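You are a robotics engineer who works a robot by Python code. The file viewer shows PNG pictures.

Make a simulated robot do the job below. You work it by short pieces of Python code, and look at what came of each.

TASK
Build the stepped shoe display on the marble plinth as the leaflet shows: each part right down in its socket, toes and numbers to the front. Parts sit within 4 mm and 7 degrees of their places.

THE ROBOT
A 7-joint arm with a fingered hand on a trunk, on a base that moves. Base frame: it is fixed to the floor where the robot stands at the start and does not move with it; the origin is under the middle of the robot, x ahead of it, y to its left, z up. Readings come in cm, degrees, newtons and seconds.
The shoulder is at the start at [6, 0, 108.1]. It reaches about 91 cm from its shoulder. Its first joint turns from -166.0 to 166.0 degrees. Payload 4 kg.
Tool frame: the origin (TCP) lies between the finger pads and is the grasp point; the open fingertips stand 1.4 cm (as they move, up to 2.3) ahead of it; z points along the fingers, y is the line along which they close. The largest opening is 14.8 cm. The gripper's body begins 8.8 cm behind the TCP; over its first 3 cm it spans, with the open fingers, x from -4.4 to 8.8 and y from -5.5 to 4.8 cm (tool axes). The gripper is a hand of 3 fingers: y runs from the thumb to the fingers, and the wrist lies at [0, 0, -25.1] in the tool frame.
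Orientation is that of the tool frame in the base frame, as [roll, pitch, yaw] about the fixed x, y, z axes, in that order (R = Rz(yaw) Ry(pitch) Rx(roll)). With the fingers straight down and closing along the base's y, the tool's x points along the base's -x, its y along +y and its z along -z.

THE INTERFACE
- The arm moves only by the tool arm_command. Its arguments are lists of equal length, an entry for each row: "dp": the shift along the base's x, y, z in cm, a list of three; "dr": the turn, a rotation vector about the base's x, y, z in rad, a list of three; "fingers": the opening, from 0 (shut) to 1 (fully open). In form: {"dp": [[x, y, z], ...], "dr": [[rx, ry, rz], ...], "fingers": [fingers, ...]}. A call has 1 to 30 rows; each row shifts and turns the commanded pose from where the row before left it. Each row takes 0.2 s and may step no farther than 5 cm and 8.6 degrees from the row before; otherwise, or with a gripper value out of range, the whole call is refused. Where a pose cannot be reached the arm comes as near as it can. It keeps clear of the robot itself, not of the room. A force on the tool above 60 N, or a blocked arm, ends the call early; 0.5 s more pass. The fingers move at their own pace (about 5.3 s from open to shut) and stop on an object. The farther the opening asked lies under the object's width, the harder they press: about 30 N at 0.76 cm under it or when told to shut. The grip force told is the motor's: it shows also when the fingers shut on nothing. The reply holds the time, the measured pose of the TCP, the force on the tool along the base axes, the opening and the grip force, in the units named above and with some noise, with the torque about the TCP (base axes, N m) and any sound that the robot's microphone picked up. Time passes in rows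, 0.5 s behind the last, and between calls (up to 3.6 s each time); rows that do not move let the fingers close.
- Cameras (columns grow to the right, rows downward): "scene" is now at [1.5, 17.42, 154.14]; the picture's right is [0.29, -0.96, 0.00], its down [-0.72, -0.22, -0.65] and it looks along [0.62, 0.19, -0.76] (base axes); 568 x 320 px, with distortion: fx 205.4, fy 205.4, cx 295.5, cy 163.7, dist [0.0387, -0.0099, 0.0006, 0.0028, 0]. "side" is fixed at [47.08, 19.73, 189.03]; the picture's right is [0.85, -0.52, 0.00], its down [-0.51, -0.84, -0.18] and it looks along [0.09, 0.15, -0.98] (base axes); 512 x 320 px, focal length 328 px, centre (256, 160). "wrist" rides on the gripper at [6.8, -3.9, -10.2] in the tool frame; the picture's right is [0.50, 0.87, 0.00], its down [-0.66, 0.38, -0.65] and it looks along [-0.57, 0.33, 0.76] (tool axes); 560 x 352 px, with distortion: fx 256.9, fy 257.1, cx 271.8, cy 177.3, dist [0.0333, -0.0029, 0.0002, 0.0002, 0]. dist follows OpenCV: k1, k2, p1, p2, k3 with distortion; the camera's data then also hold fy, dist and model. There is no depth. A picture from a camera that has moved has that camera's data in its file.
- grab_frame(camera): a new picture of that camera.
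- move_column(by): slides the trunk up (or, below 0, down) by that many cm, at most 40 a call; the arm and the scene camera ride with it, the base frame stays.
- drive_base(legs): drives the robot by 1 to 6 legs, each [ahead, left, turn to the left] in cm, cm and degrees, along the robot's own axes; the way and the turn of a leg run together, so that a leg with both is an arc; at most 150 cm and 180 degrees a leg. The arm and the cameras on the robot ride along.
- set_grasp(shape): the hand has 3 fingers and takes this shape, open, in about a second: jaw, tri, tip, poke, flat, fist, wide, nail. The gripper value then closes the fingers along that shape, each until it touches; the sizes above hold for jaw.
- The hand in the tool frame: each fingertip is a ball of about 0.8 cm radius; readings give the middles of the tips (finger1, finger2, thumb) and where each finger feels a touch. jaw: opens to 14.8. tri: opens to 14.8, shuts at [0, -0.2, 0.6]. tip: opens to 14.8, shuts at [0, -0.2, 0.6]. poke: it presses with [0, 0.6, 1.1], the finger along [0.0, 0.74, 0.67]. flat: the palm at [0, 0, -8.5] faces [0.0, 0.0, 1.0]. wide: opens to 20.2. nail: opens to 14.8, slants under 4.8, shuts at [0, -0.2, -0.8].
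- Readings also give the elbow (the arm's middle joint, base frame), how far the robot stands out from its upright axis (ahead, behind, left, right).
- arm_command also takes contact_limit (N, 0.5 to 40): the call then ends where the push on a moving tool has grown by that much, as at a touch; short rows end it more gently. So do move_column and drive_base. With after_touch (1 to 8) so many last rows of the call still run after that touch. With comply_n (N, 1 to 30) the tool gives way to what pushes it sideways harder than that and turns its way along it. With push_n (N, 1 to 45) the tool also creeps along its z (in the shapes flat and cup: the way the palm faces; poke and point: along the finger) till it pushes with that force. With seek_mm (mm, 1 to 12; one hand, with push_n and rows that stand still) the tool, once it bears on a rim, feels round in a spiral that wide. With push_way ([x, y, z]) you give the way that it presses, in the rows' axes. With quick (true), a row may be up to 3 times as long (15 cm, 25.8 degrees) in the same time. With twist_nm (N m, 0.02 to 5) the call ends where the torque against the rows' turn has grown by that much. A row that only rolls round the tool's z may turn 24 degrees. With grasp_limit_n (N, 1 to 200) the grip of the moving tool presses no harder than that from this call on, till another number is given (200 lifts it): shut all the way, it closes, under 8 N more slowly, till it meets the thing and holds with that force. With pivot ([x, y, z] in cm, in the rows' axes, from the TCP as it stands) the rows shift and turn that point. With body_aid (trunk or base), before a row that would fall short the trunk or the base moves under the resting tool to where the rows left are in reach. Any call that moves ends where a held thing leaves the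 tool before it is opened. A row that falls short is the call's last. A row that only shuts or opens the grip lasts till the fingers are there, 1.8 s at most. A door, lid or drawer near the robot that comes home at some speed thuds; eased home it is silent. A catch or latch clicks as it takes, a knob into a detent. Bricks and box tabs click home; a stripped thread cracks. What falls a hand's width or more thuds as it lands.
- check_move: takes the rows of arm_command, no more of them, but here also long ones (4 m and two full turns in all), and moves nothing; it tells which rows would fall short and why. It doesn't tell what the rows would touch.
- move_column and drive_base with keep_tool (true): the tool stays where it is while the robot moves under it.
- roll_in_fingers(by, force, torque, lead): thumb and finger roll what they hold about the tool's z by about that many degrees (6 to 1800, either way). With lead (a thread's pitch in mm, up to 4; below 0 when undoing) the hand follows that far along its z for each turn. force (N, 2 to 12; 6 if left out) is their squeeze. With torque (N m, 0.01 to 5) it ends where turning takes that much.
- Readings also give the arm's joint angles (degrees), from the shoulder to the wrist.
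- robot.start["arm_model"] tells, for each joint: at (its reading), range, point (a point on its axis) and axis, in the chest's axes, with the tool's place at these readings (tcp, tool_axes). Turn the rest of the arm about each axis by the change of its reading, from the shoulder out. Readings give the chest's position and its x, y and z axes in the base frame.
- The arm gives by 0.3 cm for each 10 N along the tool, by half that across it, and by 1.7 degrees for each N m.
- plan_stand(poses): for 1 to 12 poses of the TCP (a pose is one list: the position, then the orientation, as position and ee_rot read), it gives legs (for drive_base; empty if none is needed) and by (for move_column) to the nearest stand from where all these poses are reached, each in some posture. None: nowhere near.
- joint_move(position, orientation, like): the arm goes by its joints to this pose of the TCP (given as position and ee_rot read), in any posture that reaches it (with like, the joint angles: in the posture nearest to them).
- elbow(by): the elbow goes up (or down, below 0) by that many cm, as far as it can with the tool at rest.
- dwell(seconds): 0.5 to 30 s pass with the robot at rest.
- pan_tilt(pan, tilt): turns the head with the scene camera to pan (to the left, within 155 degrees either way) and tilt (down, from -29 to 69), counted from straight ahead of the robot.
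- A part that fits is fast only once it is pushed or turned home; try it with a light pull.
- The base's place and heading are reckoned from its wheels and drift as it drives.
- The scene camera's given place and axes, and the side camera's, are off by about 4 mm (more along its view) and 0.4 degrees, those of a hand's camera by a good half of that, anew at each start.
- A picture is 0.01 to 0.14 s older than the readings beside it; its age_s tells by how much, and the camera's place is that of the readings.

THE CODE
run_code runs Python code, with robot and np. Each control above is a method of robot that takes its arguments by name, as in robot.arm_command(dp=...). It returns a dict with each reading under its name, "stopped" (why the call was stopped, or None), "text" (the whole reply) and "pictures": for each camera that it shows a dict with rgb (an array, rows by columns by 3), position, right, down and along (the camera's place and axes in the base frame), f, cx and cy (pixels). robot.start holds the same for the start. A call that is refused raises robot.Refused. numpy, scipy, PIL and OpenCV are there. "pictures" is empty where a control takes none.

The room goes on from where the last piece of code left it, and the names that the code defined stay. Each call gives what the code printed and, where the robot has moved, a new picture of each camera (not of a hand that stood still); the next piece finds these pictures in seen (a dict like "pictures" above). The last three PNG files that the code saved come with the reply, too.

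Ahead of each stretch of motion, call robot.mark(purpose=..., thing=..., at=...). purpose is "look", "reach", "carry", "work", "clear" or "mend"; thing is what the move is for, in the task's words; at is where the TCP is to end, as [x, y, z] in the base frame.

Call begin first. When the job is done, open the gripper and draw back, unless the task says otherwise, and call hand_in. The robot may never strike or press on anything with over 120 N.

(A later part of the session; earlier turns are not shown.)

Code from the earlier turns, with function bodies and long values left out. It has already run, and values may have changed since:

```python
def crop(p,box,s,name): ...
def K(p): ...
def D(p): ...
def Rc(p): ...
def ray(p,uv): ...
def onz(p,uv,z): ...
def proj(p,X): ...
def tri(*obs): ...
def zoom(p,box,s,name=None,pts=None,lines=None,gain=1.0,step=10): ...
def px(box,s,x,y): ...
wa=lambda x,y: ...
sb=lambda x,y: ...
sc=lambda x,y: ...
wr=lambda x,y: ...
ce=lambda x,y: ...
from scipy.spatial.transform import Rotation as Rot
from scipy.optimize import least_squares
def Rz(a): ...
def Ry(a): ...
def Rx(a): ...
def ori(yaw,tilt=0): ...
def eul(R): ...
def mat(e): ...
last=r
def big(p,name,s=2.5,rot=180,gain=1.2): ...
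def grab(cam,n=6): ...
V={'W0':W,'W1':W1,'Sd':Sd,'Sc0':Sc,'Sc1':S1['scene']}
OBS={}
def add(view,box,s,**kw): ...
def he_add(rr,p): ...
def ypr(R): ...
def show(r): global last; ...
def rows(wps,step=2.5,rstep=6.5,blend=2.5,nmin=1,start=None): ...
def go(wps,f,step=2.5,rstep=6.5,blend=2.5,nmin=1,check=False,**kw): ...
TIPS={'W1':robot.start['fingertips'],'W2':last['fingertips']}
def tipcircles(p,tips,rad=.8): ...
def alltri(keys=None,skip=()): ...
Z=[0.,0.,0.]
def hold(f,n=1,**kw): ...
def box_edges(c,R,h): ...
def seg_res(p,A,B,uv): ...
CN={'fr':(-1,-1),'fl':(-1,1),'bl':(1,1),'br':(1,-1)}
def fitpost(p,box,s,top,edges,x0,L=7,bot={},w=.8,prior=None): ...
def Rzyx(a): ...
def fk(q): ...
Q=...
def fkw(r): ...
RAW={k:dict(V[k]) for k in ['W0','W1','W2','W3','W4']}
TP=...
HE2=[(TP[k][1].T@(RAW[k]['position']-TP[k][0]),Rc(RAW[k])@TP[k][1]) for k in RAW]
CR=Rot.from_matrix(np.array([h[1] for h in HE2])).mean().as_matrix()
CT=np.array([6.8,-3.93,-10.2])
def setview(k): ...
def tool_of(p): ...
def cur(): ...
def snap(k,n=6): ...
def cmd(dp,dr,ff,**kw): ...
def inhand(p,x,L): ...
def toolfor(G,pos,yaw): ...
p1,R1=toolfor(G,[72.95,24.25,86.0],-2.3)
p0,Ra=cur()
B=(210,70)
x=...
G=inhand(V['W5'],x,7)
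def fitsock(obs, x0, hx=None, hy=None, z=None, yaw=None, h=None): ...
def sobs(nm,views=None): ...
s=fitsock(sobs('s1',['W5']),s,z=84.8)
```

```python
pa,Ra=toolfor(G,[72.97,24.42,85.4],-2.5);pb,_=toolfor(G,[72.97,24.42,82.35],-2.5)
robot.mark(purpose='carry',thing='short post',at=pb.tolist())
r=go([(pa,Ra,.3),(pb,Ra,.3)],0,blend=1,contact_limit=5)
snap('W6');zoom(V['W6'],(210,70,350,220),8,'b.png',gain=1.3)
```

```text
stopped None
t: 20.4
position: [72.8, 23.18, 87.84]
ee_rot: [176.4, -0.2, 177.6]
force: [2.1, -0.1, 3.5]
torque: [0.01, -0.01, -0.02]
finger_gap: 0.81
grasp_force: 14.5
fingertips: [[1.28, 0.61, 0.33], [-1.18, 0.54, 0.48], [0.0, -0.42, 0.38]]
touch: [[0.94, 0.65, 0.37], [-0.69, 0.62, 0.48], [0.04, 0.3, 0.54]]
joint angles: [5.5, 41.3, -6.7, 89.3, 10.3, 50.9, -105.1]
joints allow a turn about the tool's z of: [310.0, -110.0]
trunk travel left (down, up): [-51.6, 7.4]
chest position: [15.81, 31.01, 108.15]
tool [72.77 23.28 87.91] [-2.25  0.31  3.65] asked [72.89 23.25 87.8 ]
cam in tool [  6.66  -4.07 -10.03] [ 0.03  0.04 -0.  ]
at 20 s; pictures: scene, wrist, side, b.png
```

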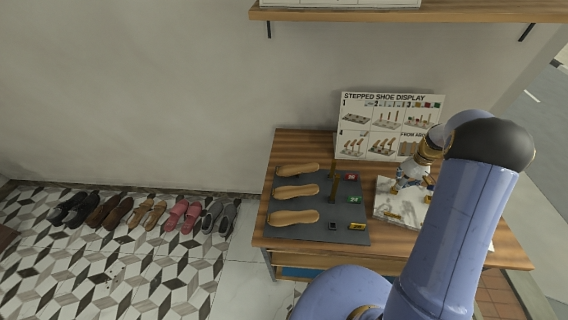

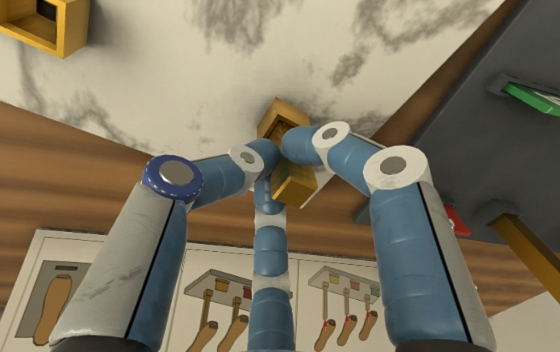

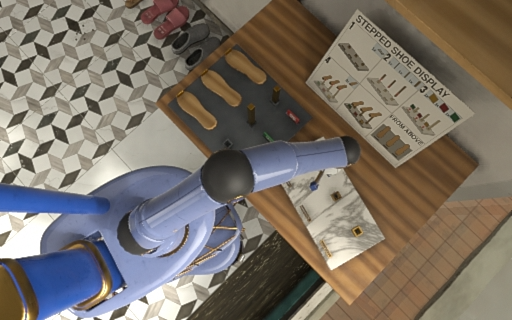

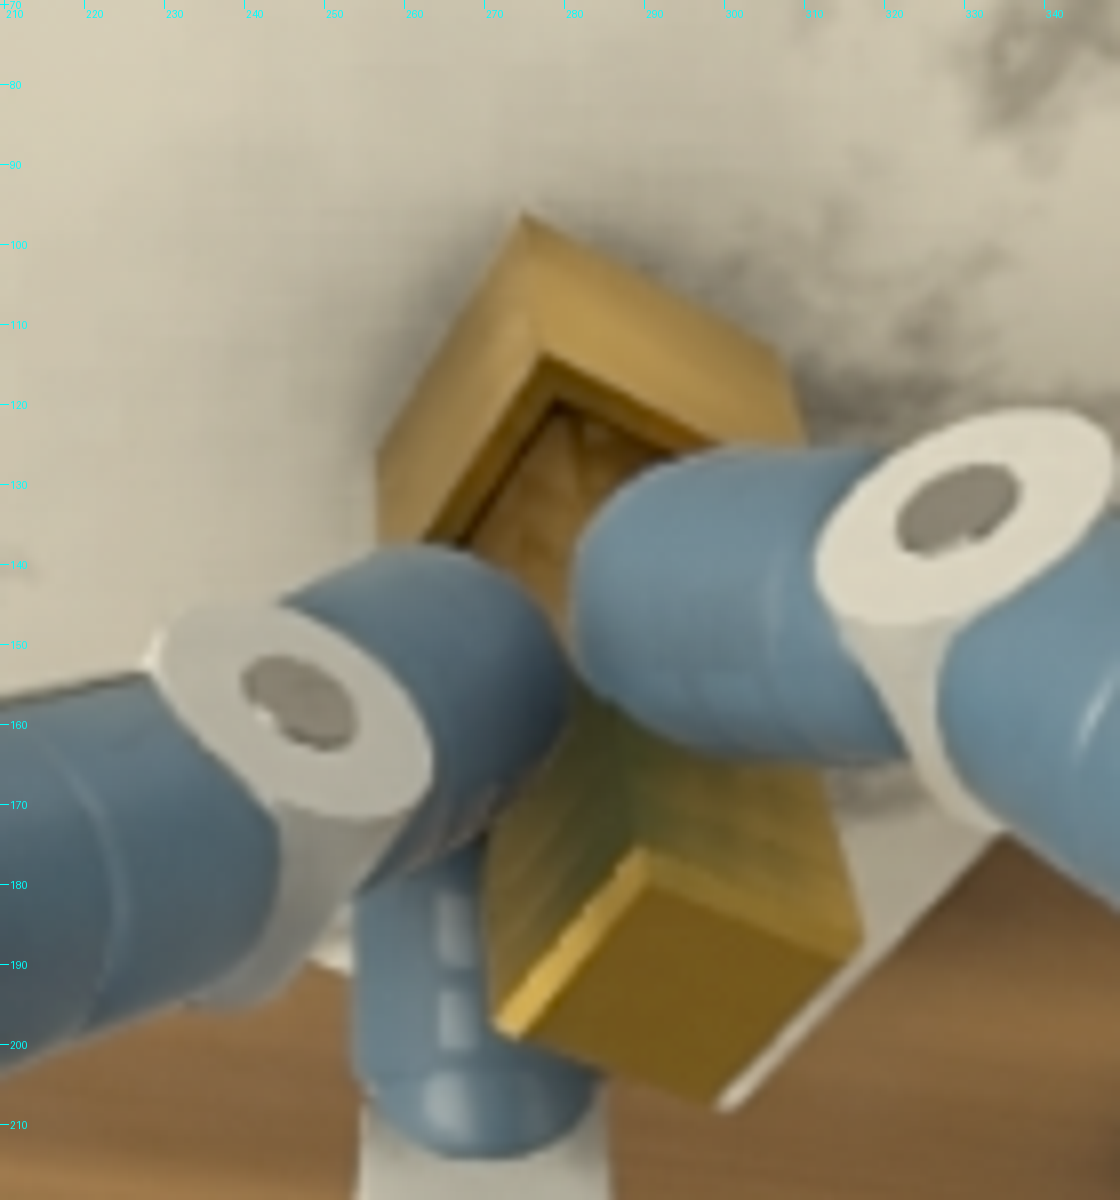

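```python
for q in [(658,232),(612,295),(523,255)]:
    print([np.round(Rz(2.5)@(onz(V['W5'],px(B,8,*q),z)-[72.97,24.42,0]),2) for z in (82.6,82,81)])
robot.mark(purpose='clear',thing='short post',at=[72.8,23.5,94])
p0,Ra=cur()
r=hold(0.26,2)
pm=np.array([73.0,49.6,96.0])+Rz(13.5)@np.array([0,-.72,0])
robot.mark(purpose='reach',thing='middle post',at=pm.tolist())
r=go([(p0+[0,0.3,4],None,1.6),(p0+[0.3,2,10],ori(2)),([74,40,99.5],ori(13.5)),(pm+[0,0,2],ori(13.5)),(pm,None,1.5)],0.26,step=3)
snap('W7');big(V['W7'],'a.png');zoom(V['W7'],(210,30,350,180),8,'b.png',gain=1.5)
```

```text
[array([-0.08,  0.83, 82.6 ]), array([ 0.12,  1.04, 82.  ]), array([ 0.46,  1.38, 81.  ])]
[array([ 0.69,  0.81, 82.6 ]), array([ 0.92,  1.02, 82.  ]), array([ 1.29,  1.36, 81.  ])]
[array([ 0.79, -0.18, 82.6 ]), array([ 1.02,  0.  , 82.  ]), array([ 1.4,  0.3, 81. ])]
stopped None
t: 22.0
position: [72.72, 23.28, 87.71]
ee_rot: [176.4, -0.4, 177.6]
force: [0.5, 0.1, -0.4]
mean force: [0.77, -0.09, 1.2]
torque: [-0.02, -0.03, 0.03]
finger_gap: 3.87
grasp_force: 0.1
fingertips: [[2.38, 1.37, 0.67], [-2.42, 1.42, 0.63], [0.07, -2.66, 0.55]]
joint angles: [5.5, 41.4, -6.7, 89.4, 10.3, 50.8, -105.1]
joints allow a turn about the tool's z of: [310.0, -110.0]
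trunk travel left (down, up): [-51.6, 7.4]
chest position: [15.81, 31.0, 108.14]
tool [72.7  23.28 87.76] [-2.26  0.41  3.65] asked [72.77 23.28 87.91]
stopped None
t: 25.7
position: [73.21, 48.85, 96.04]
ee_rot: [-179.5, 0.1, -166.3]
force: [0.0, -0.2, 0.7]
torque: [0.02, -0.02, 0.01]
finger_gap: 3.86
grasp_force: 0.0
fingertips: [[2.38, 1.37, 0.67], [-2.42, 1.42, 0.63], [0.07, -2.66, 0.55]]
joint angles: [-20.9, 38.6, -2.2, 77.6, 1.1, 63.8, -85.0]
joints allow a turn about the tool's z of: [290.0, -120.0]
trunk travel left (down, up): [-51.6, 7.4]
chest position: [15.82, 31.02, 108.18]
tool [73.29 48.86 96.16] [13.51 -0.06 -0.38] asked [73.17 48.9  96.  ]
cam in tool [  6.79  -4.08 -10.11] [ 0.01 -0.12 -0.03]
at 26 s; pictures: scene, wrist, side, a.png, b.png
```

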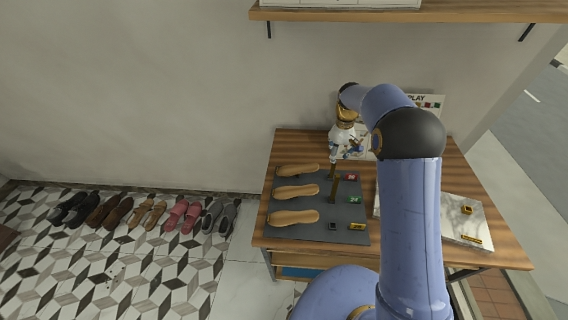

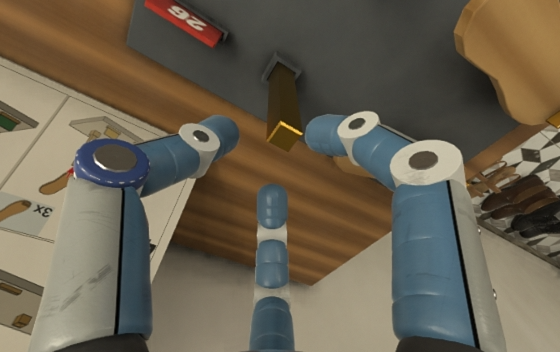

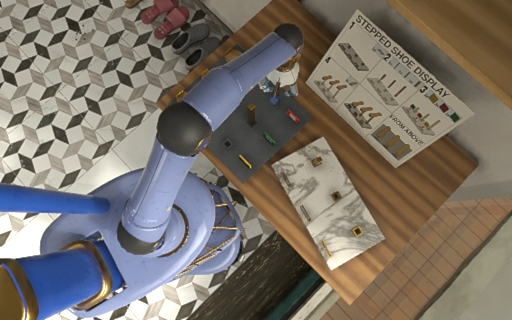

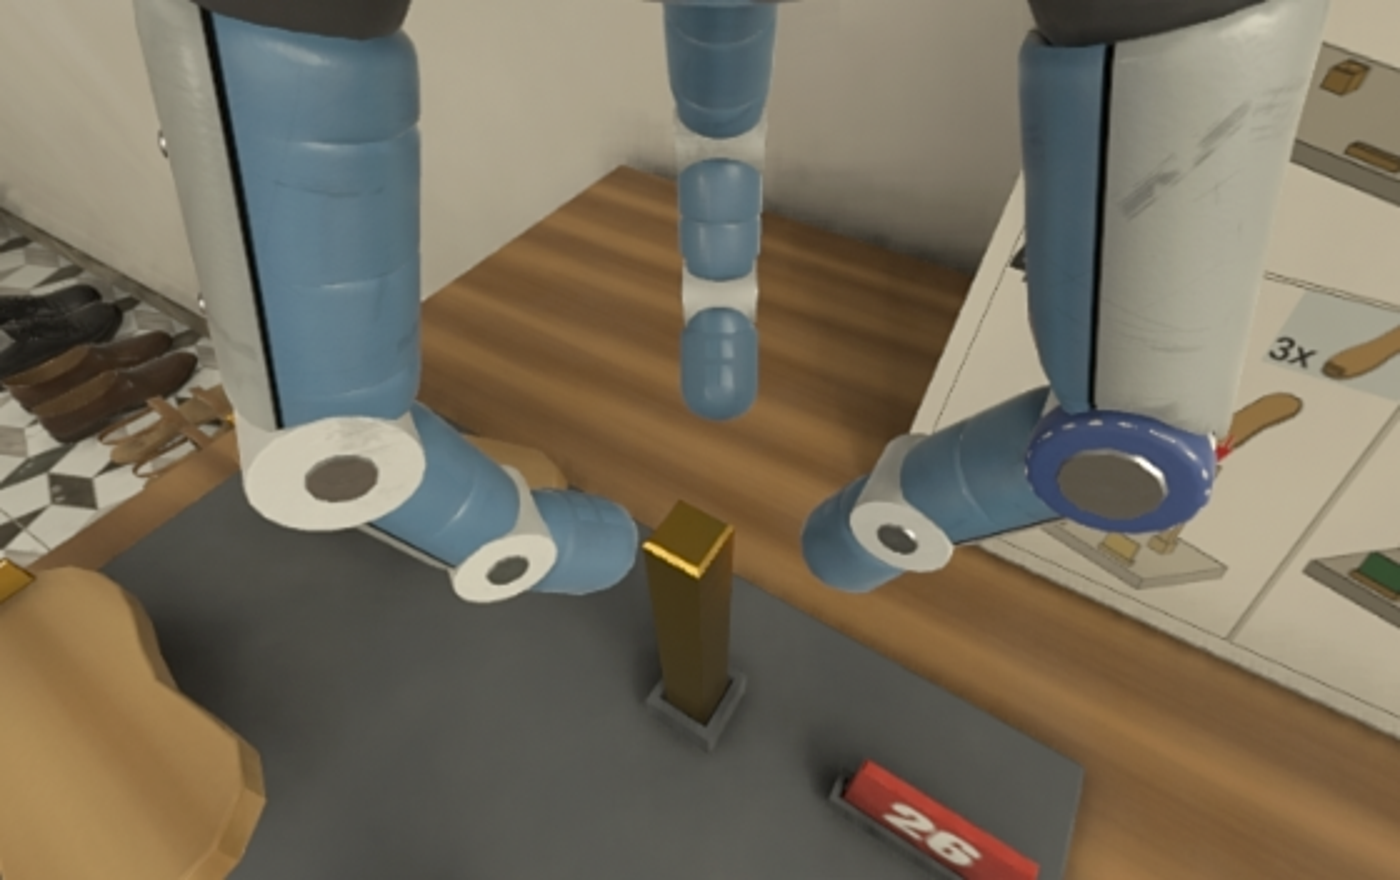

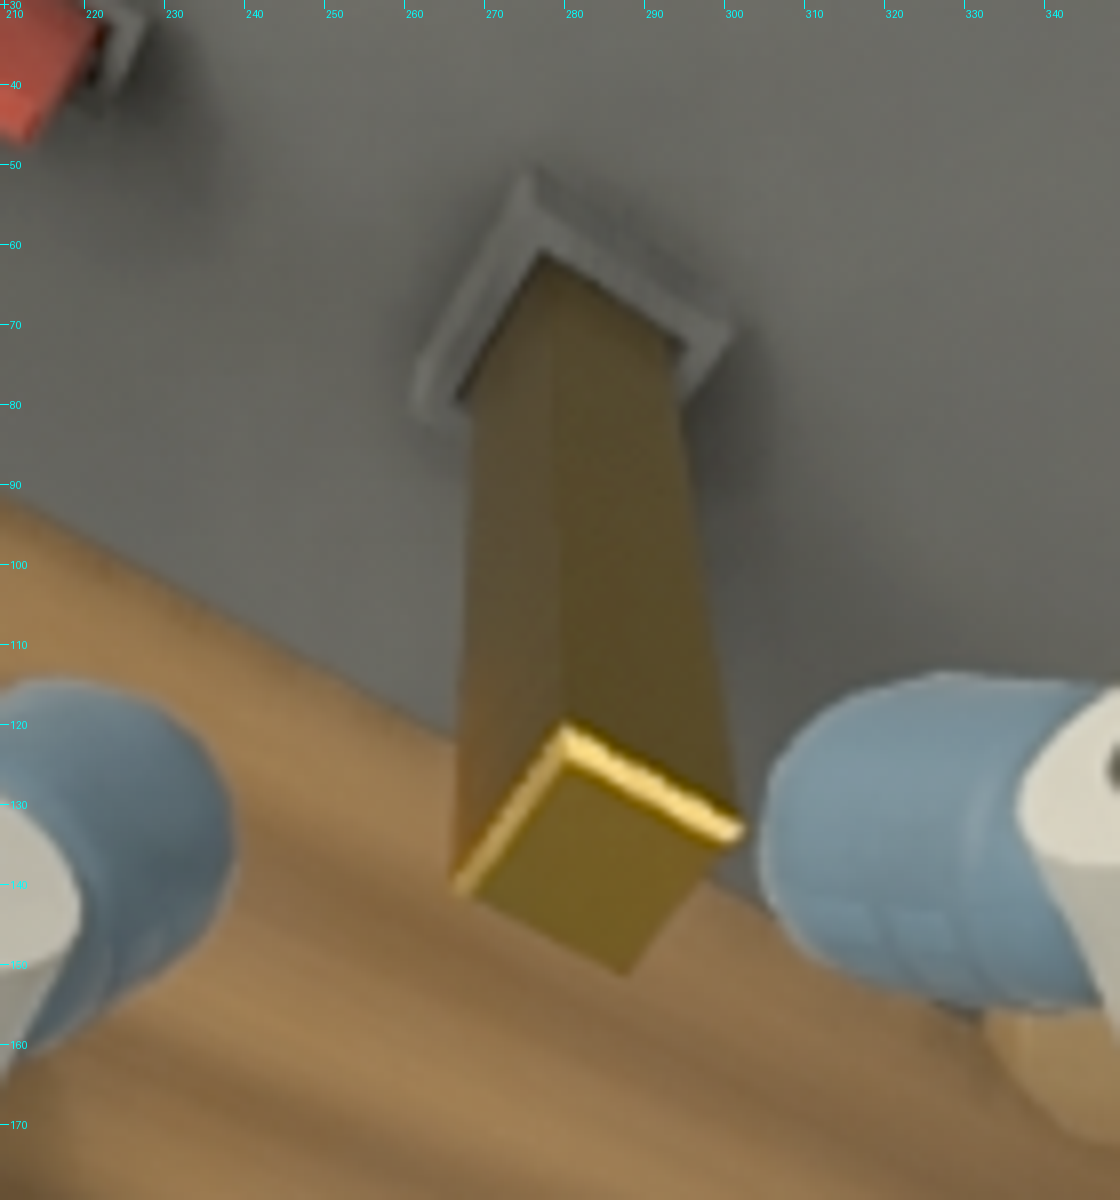

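```python
B=(210,30)
x=fitpost(V['W7'],B,8,dict(fr=(565,722),fl=(746,828),bl=(626,977),br=(450,890)),dict(fl=[(682,410)],br=[(472,420),(457,740)],fr=[(549,400)]),np.array([73,49.6,93,13,0,0.]),L=12,prior=lambda x,R:[(x[2]-93)*4,x[4]*2,x[5]*2])
t,R=cur();print(R.T@(x[:3]-t))
zoom(V['W7'],(115,0,245,70),9,'a.png',gain=1.5)
zoom(V['W7'],(440,0,560,135),8,'b.png',gain=1.5)
```

```text
fit [73.11 49.65 93.07 12.32  0.   -0.01] sd [0.03 0.04 0.08 0.6  0.18 0.15] res [-0.19  0.37 -0.09 -0.21  0.04  0.08  0.12 -0.32  0.31  0.02 -0.07 -0.39  0.27  0.   -0.03]
[-0.01  0.83  3.09]
at 26 s; pictures: a.png, b.png
```

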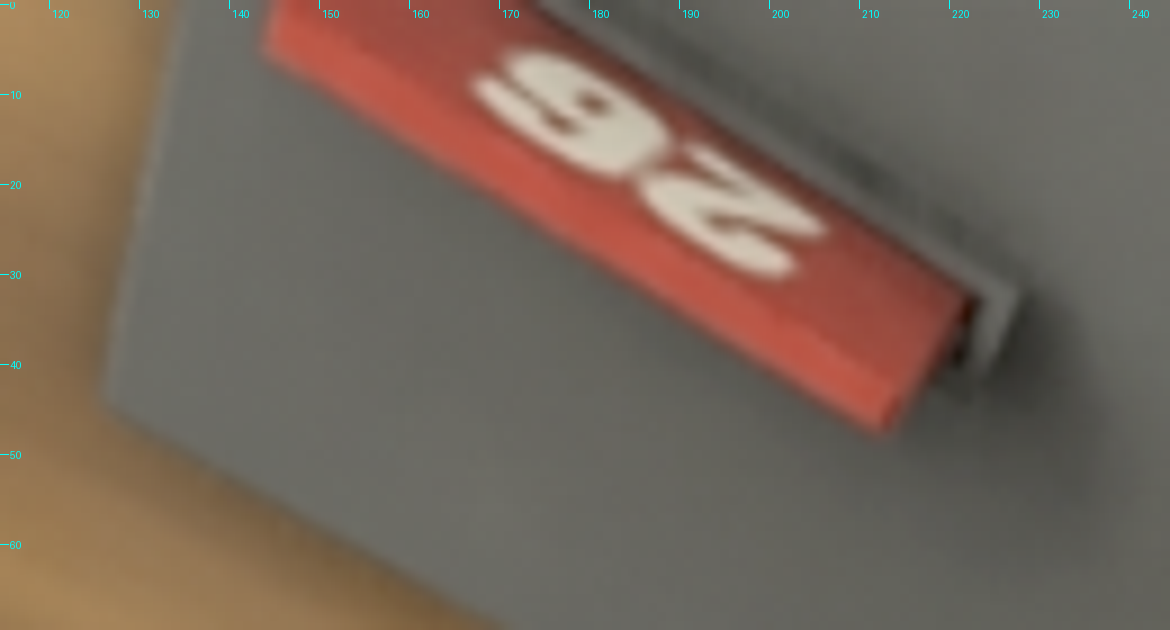

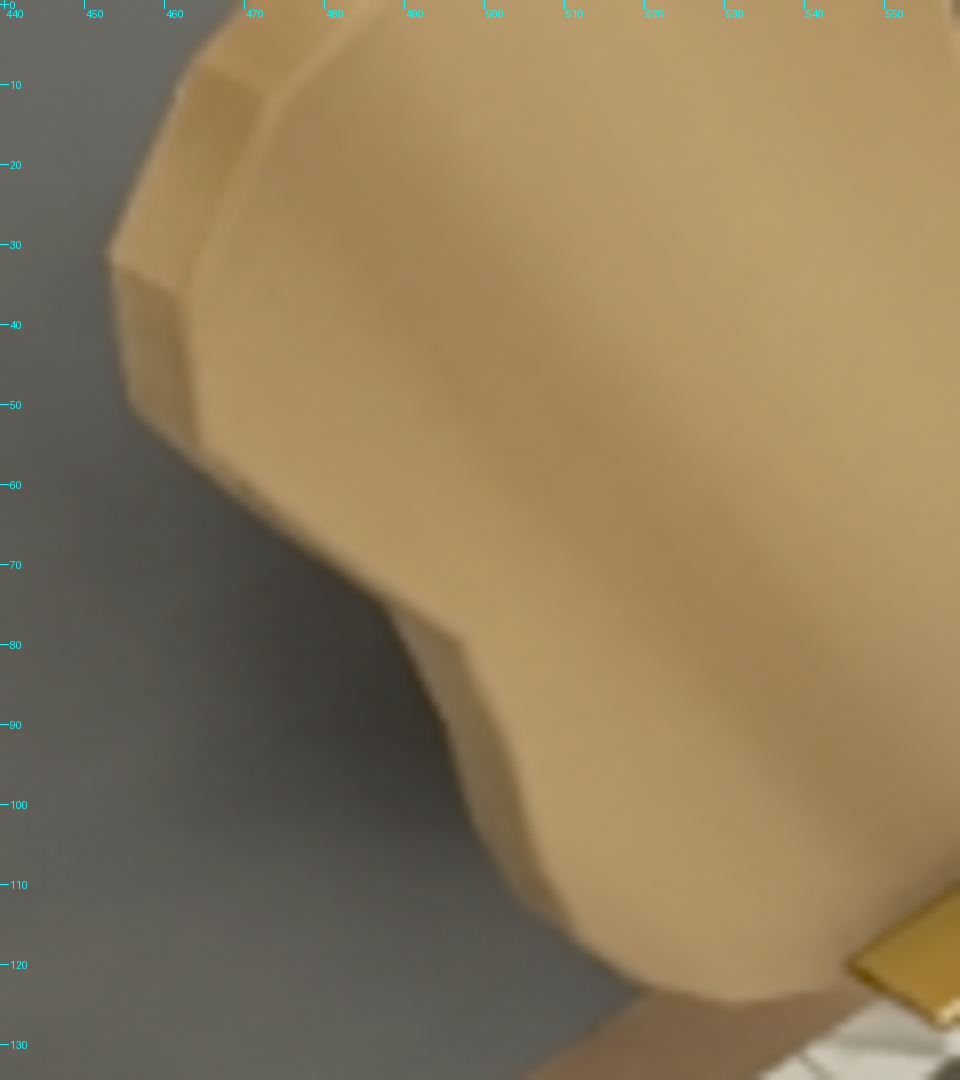

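```python
add('W7',(115,0),9,re_bl=(884,439),re_br=(261,57),mat_br=(103,412))
tgt=np.array([73.11,49.65,91.6])+Rz(12.7)@np.array([0,-0.78,0])
robot.mark(purpose='reach',thing='middle post',at=tgt.tolist())
dp,dr=rows([(tgt,ori(12.7))],step=1.2)
r=cmd(dp+[Z]*3,dr+[Z]*3,[0.21]*len(dp)+[0]*3)
snap('W8');zoom(V['W8'],(210,60,350,220),8,'b.png',gain=1.7)
```

```text
stopped None
t: 29.3
position: [73.32, 49.09, 91.29]
ee_rot: [179.7, -0.1, -166.9]
force: [-0.9, 0.0, -0.4]
mean force: [-0.41, -0.27, -0.08]
torque: [0.0, -0.01, 0.03]
finger_gap: 0.88
grasp_force: 15.1
fingertips: [[1.33, 0.59, 0.54], [-1.27, 0.61, 0.54], [-0.06, -0.44, 0.39]]
touch: [[0.79, 0.57, 0.52], [-0.78, 0.59, 0.49], [-0.04, -0.01, 0.36]]
joint angles: [-21.6, 42.2, -3.5, 80.3, 3.0, 57.6, -85.8]
joints allow a turn about the tool's z of: [290.0, -120.0]
trunk travel left (down, up): [-51.6, 7.4]
chest position: [15.76, 31.06, 108.16]
tool [73.25 49.02 91.33] [13.01  0.03  0.19] asked [73.28 48.89 91.6 ]
cam in tool [  6.83  -4.04 -10.32] [-0.11 -0.12  0.  ]
at 29 s; pictures: scene, wrist, side, b.png
```

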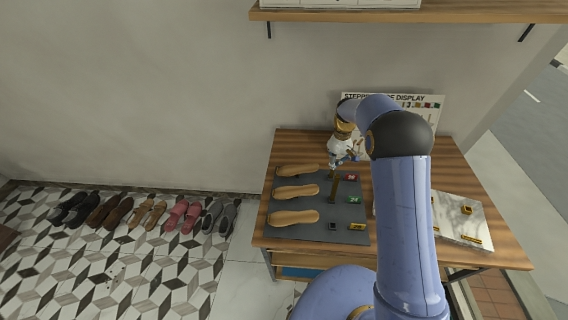

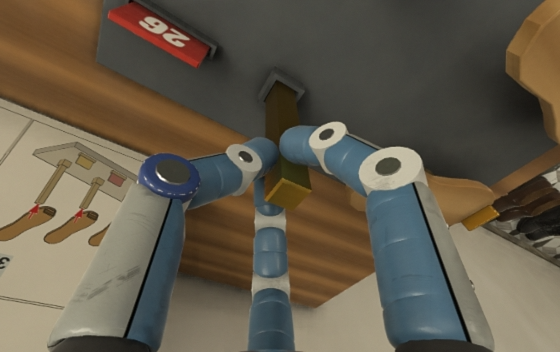

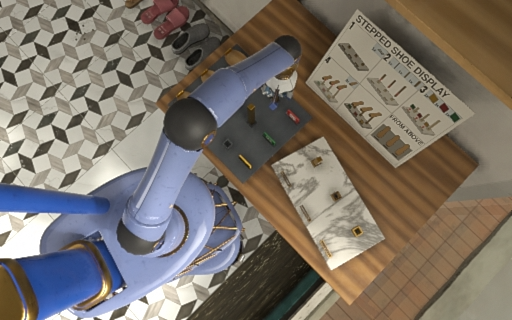

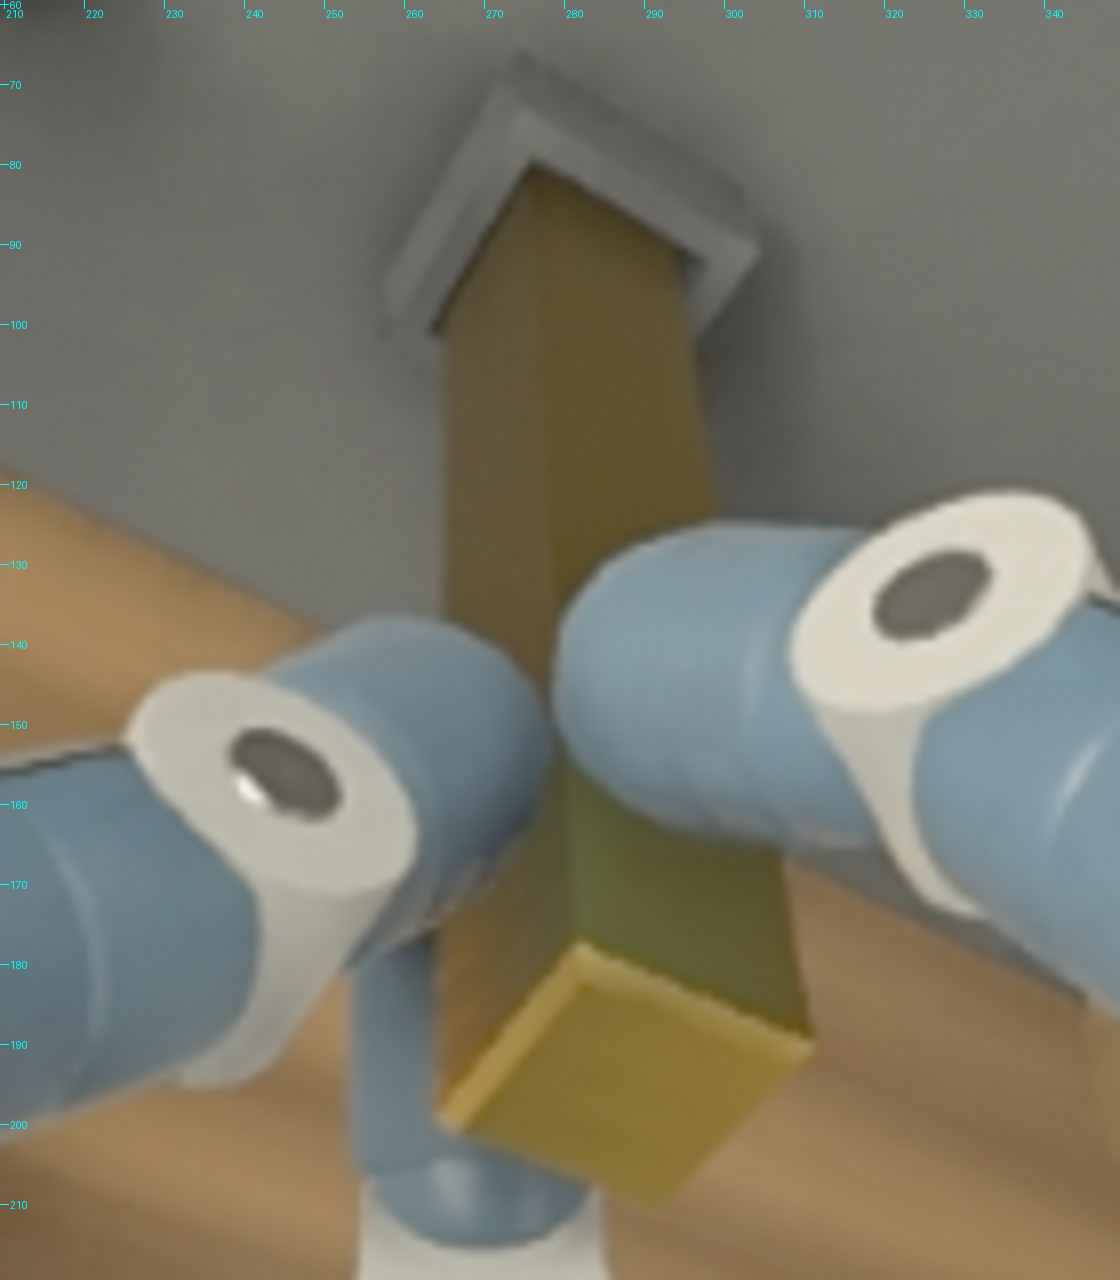

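```python
B=(210,60)
x=fitpost(V['W8'],B,8,dict(fr=(581,942),fl=(815,1044),bl=(660,1212),br=(434,1122)),dict(fl=[(675,270),(718,510),(784,860)],br=[(442,350),(441,610)],fr=[(540,300),(568,790)]),np.array([73,49.6,93,13,0,0.]),L=12)
G=inhand(V['W8'],x,12)
print(onz(V['W6'],(66,58),84.8),onz(V['W5'],(103.5,27),84.8))
p1,R1=toolfor(G,[72.43,11.95,86.0],-2.5);p0,Ra=cur();print(p1,ypr(R1))
robot.mark(purpose='carry',thing='middle post',at=p1.tolist())
r=go([(p0+[0,0,4],None,1.3),(p0+[-0.5,-1.5,9.5],None,2.2),([70,26,102.5],R1),(p1+[-0.5,1,4],R1),(p1,R1,1.5)],0,step=3)
snap('W9');big(V['W9'],'a.png');zoom(V['W9'],(210,45,350,220),8,'b.png',gain=1.3)
```

```text
fit [73.14 49.88 93.14 12.35  0.09 -0.8 ] sd [0.04 0.04 0.06 0.46 0.49 0.37] res [-0.28 -0.02  0.33  0.45  0.16 -0.21 -0.09 -0.27  0.08 -0.03  0.15 -0.26  0.05  0.28 -0.12]
bottom world [73.16 49.71 81.14] in tool [-0.08  0.66 10.2 ]
[73.51 13.21 84.8 ] [73.65 13.11 84.8 ]
[72.31 11.12 96.19] [-1.84 -0.07  0.98]
stopped None
t: 34.4
position: [72.14, 11.04, 96.25]
ee_rot: [179.2, 0.2, 177.9]
force: [-0.1, 0.1, -0.9]
torque: [-0.02, 0.0, -0.04]
finger_gap: 0.82
grasp_force: 15.2
fingertips: [[1.28, 0.7, 0.49], [-1.27, 0.68, 0.48], [-0.06, -0.44, 0.39]]
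touch: [[0.83, 0.69, 0.51], [-0.84, 0.72, 0.5], [0.05, 0.05, 0.55]]
joint angles: [14.6, 38.5, -11.3, 78.2, 8.7, 64.2, -115.4]
joints allow a turn about the tool's z of: [320.0, -90.0]
trunk travel left (down, up): [-51.6, 7.4]
chest position: [15.7, 30.95, 108.03]
tool [72.11 10.98 96.19] [-2.1  -0.22  0.8 ] asked [72.31 11.12 96.19]
cam in tool [  6.72  -4.02 -10.26] [-0.03 -0.1  -0.11]
at 34 s; pictures: scene, wrist, side, a.png, b.png
```

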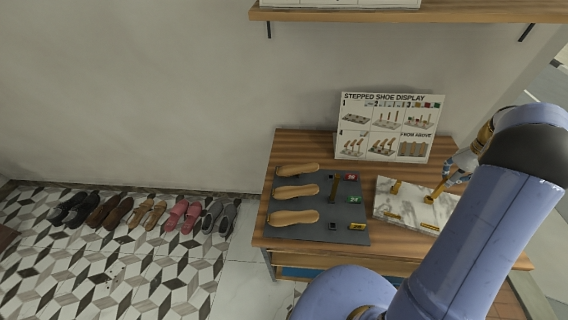

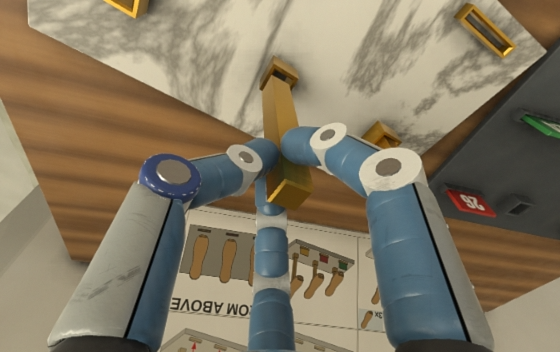

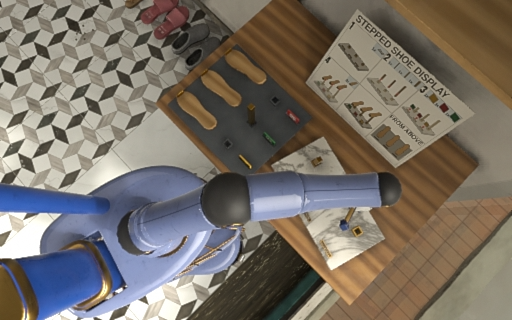

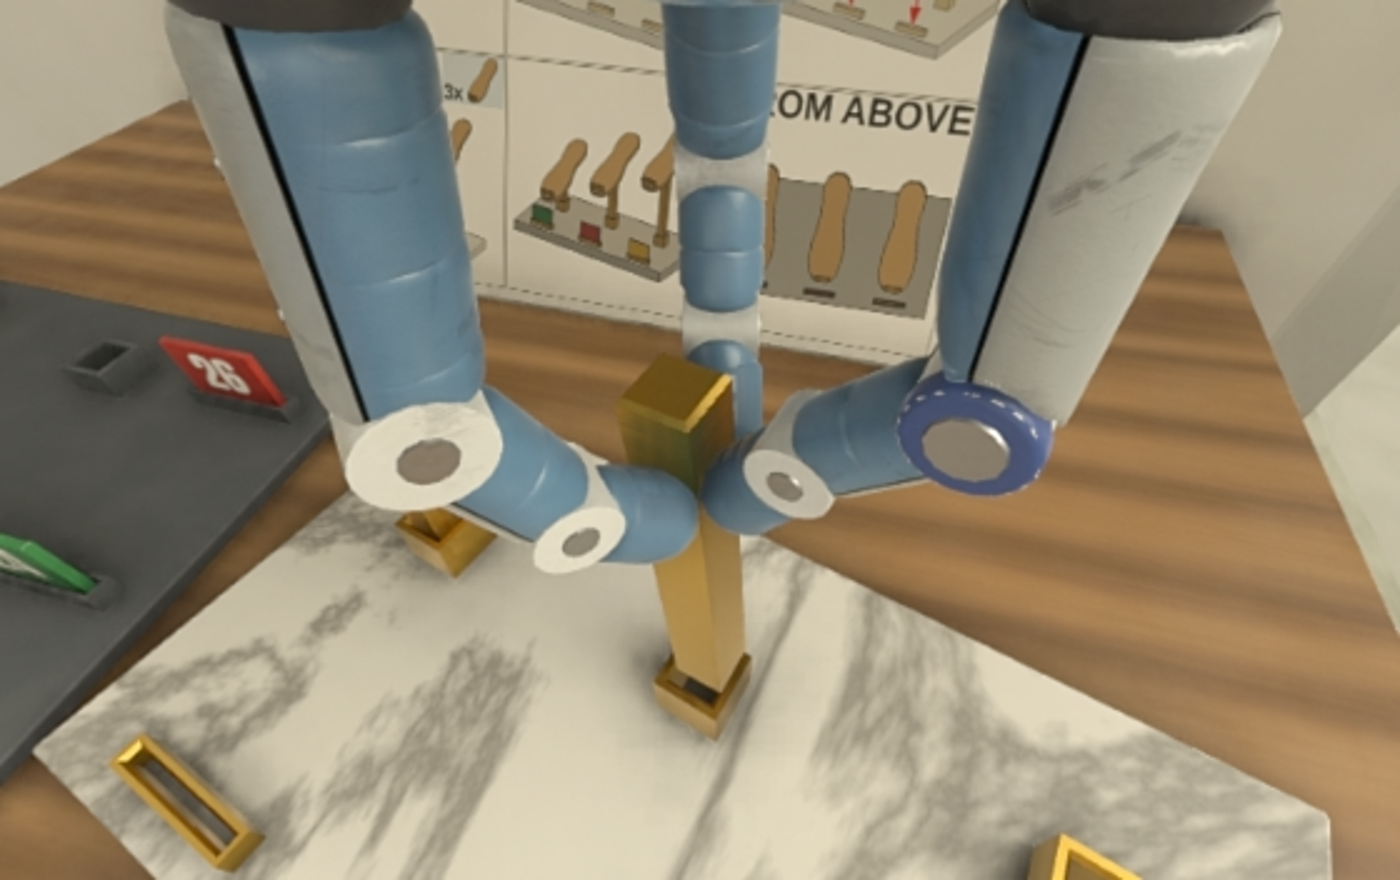

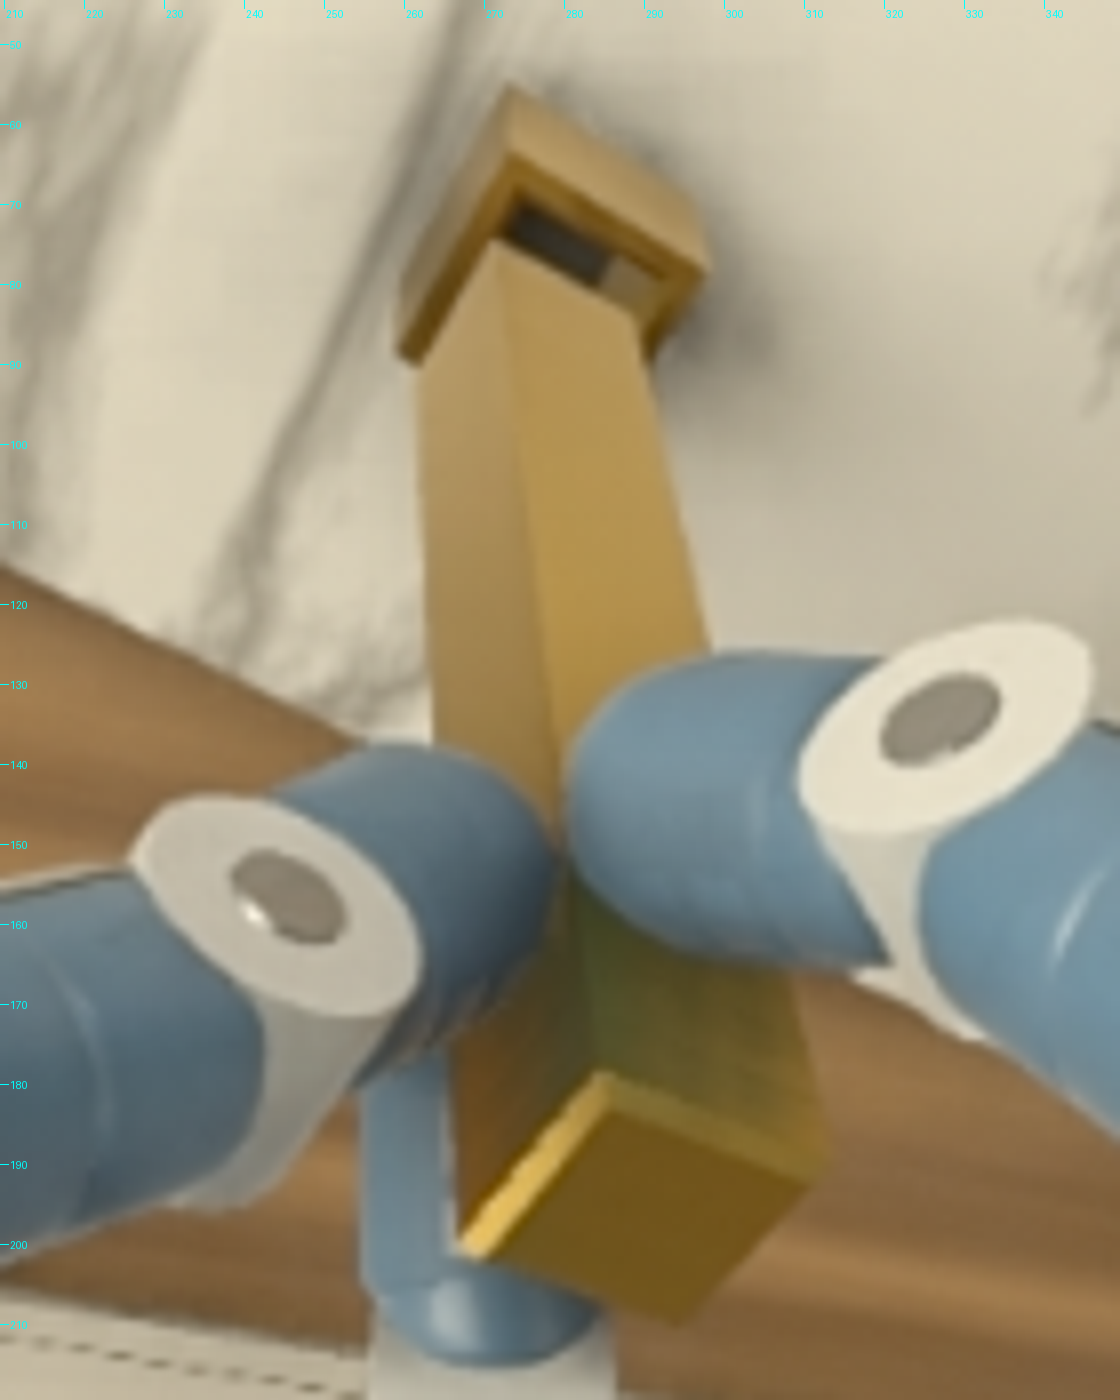

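```python
B=(210,45)
x=fitpost(V['W9'],B,8,dict(fr=(603,1071),fl=(834,1163),bl=(677,1331),br=(455,1246)),dict(fl=[(712,645),(792,980)],br=[(434,735),(446,1060)],fr=[(553,720)]),np.array([72.3,12,98,-2,0,-1.]),L=12,bot=dict(fr=(494,238),br=(415,367),fl=(636,318)))
G=inhand(V['W9'],x,12)
add('W9',B,8,s2_fr=(512,152),s2_fl=(711,270),s2_br=(395,353),s2b_fr=(511,80))
s=fitsock(sobs('s2',['W9']),np.array([72.4,12,84.8,-2.3,1.2,1.2,2.2]),z=84.75)
s=fitsock(sobs('s2',['W9']),s,hx=1.2,hy=1.2,h=2.2)
zoom(V['W9'],(440,0,560,80),10,'a.png',gain=1.2);zoom(V['W9'],(15,0,165,50),9,'b.png',gain=1.2);zoom(V['W6'],(0,0,110,70),9,'c.png',gain=1.2)
```

```text
fit [72.26 11.97 97.93 -2.95 -0.25 -2.49] sd [0.05 0.03 0.06 0.44 0.16 0.14] res [-0.22 -0.15  0.12  0.5   0.18 -0.38 -0.07 -0.02  0.28 -0.46  0.05  0.84 -0.3  -0.33  0.11  0.19  0.29 -0.02 -0.51]
bottom world [72.28 11.45 85.95] in tool [-0.11  0.33 10.25]
sock [72.28 11.81 84.75 -2.71  1.21  1.2   2.23] res [ 0.24  0.13  0.07 -0.34 -0.14  0.22 -0.17  0.01]
sock [72.26 11.8  84.8  -2.67  1.2   1.2   2.2 ] res [ 0.24  0.07  0.03 -0.37 -0.06  0.24 -0.21  0.08]
at 34 s; pictures: a.png, b.png, c.png
```

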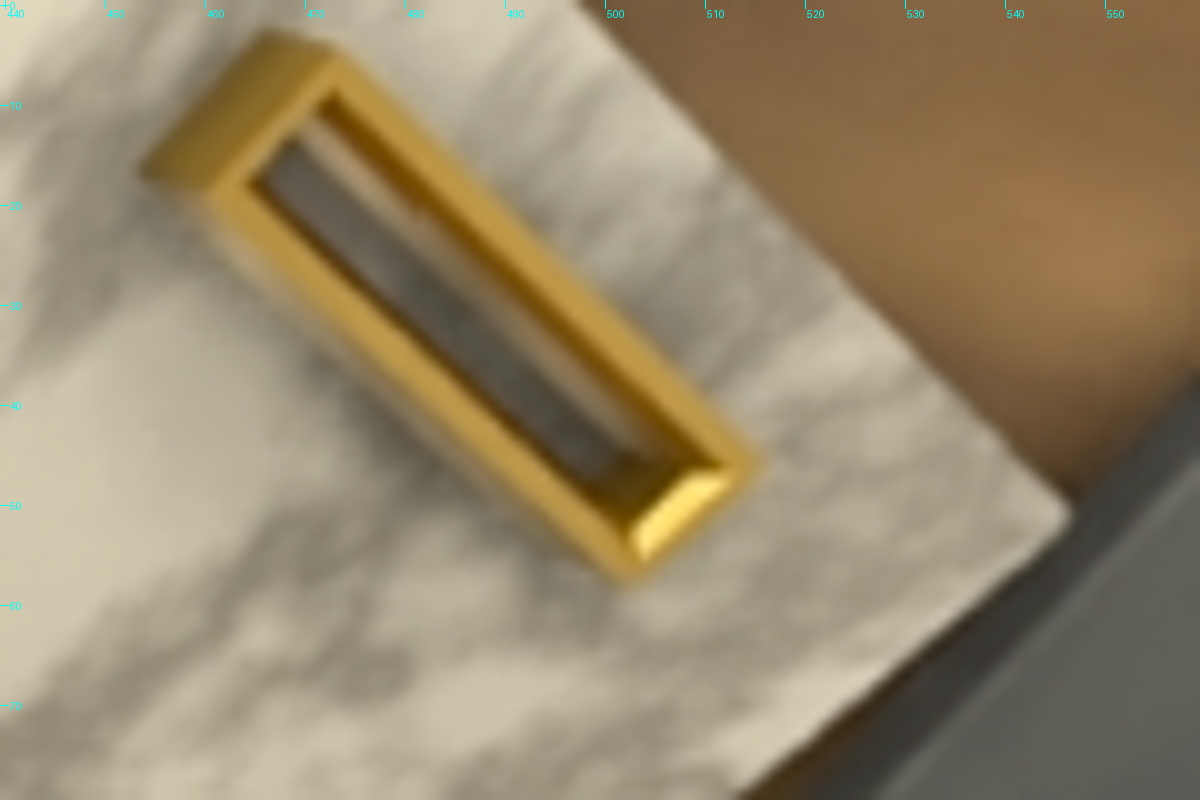

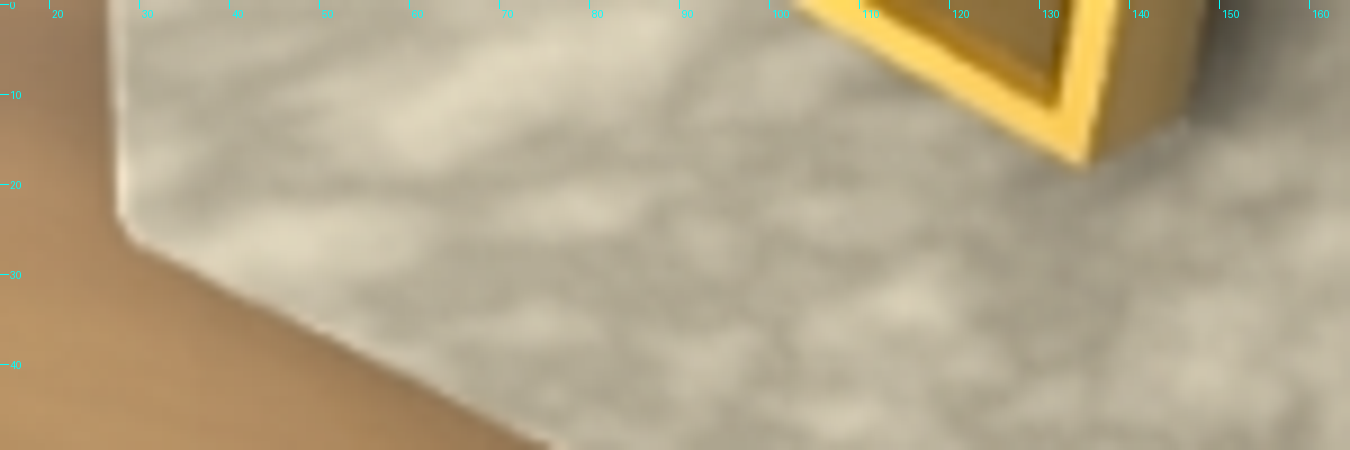

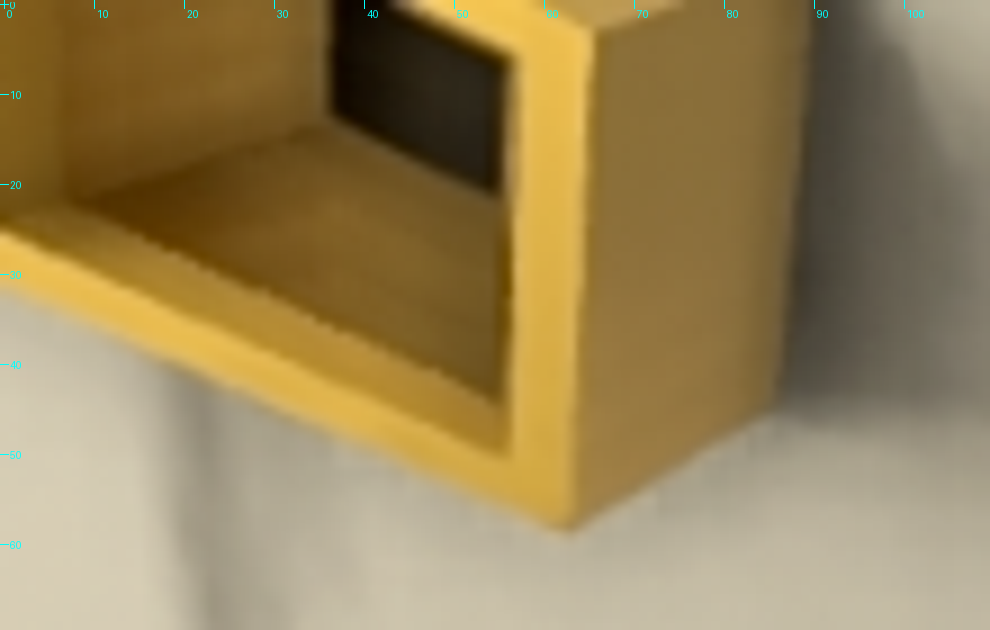

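```python
add('W9',(440,0),10,t1_fr=(337,48),t1_fl=(770,462),t1_bl=(630,590),t1_br=(203,197),t1b_fr=(270,28),t1b_br=(135,172),pl_fl=(1076,516))
add('W9',(15,0),9,s3_bl=(1088,169),pl_br=(120,237));add('W6',(0,0),9,s2_bl=(571,536),s2_fl=(594,31))
print('s3',onz(V['W9'],OBS['s3_bl']['W9'],84.8)-Rz(-2.6)@[1.2,1.2,0])
pa,Ra=toolfor(G,[72.26,11.8,85.4],-2.6);pb,_=toolfor(G,[72.26,11.8,82.3],-2.6)
robot.mark(purpose='carry',thing='middle post',at=pb.tolist())
r=go([(pa,Ra,.25),(pb,Ra,.3)],0,blend=1,contact_limit=5)
snap('W10');zoom(V['W10'],(210,60,350,220),8,'b.png',gain=1.3)
```

```text
s3 [71.72 -0.57 84.8 ]
stopped None
t: 37.5
position: [72.24, 10.91, 92.79]
ee_rot: [176.7, 0.1, 178.4]
force: [-0.3, 0.0, 1.4]
torque: [0.0, 0.0, 0.0]
finger_gap: 0.78
grasp_force: 15.0
fingertips: [[1.28, 0.7, 0.49], [-1.27, 0.68, 0.48], [-0.06, -0.44, 0.39]]
touch: [[0.85, 0.72, 0.56], [-0.76, 0.7, 0.67], [0.08, 0.05, 0.44]]
joint angles: [16.9, 41.8, -9.5, 78.9, 10.7, 61.2, -117.9]
joints allow a turn about the tool's z of: [320.0, -90.0]
trunk travel left (down, up): [-51.6, 7.4]
chest position: [15.69, 30.96, 108.03]
tool [72.2  10.86 92.62] [-1.65 -0.19  3.23] asked [72.12 10.89 92.52]
cam in tool [  6.64  -3.94 -10.09] [-0.09 -0.2  -0.06]
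at 37 s; pictures: scene, wrist, side, b.png
```

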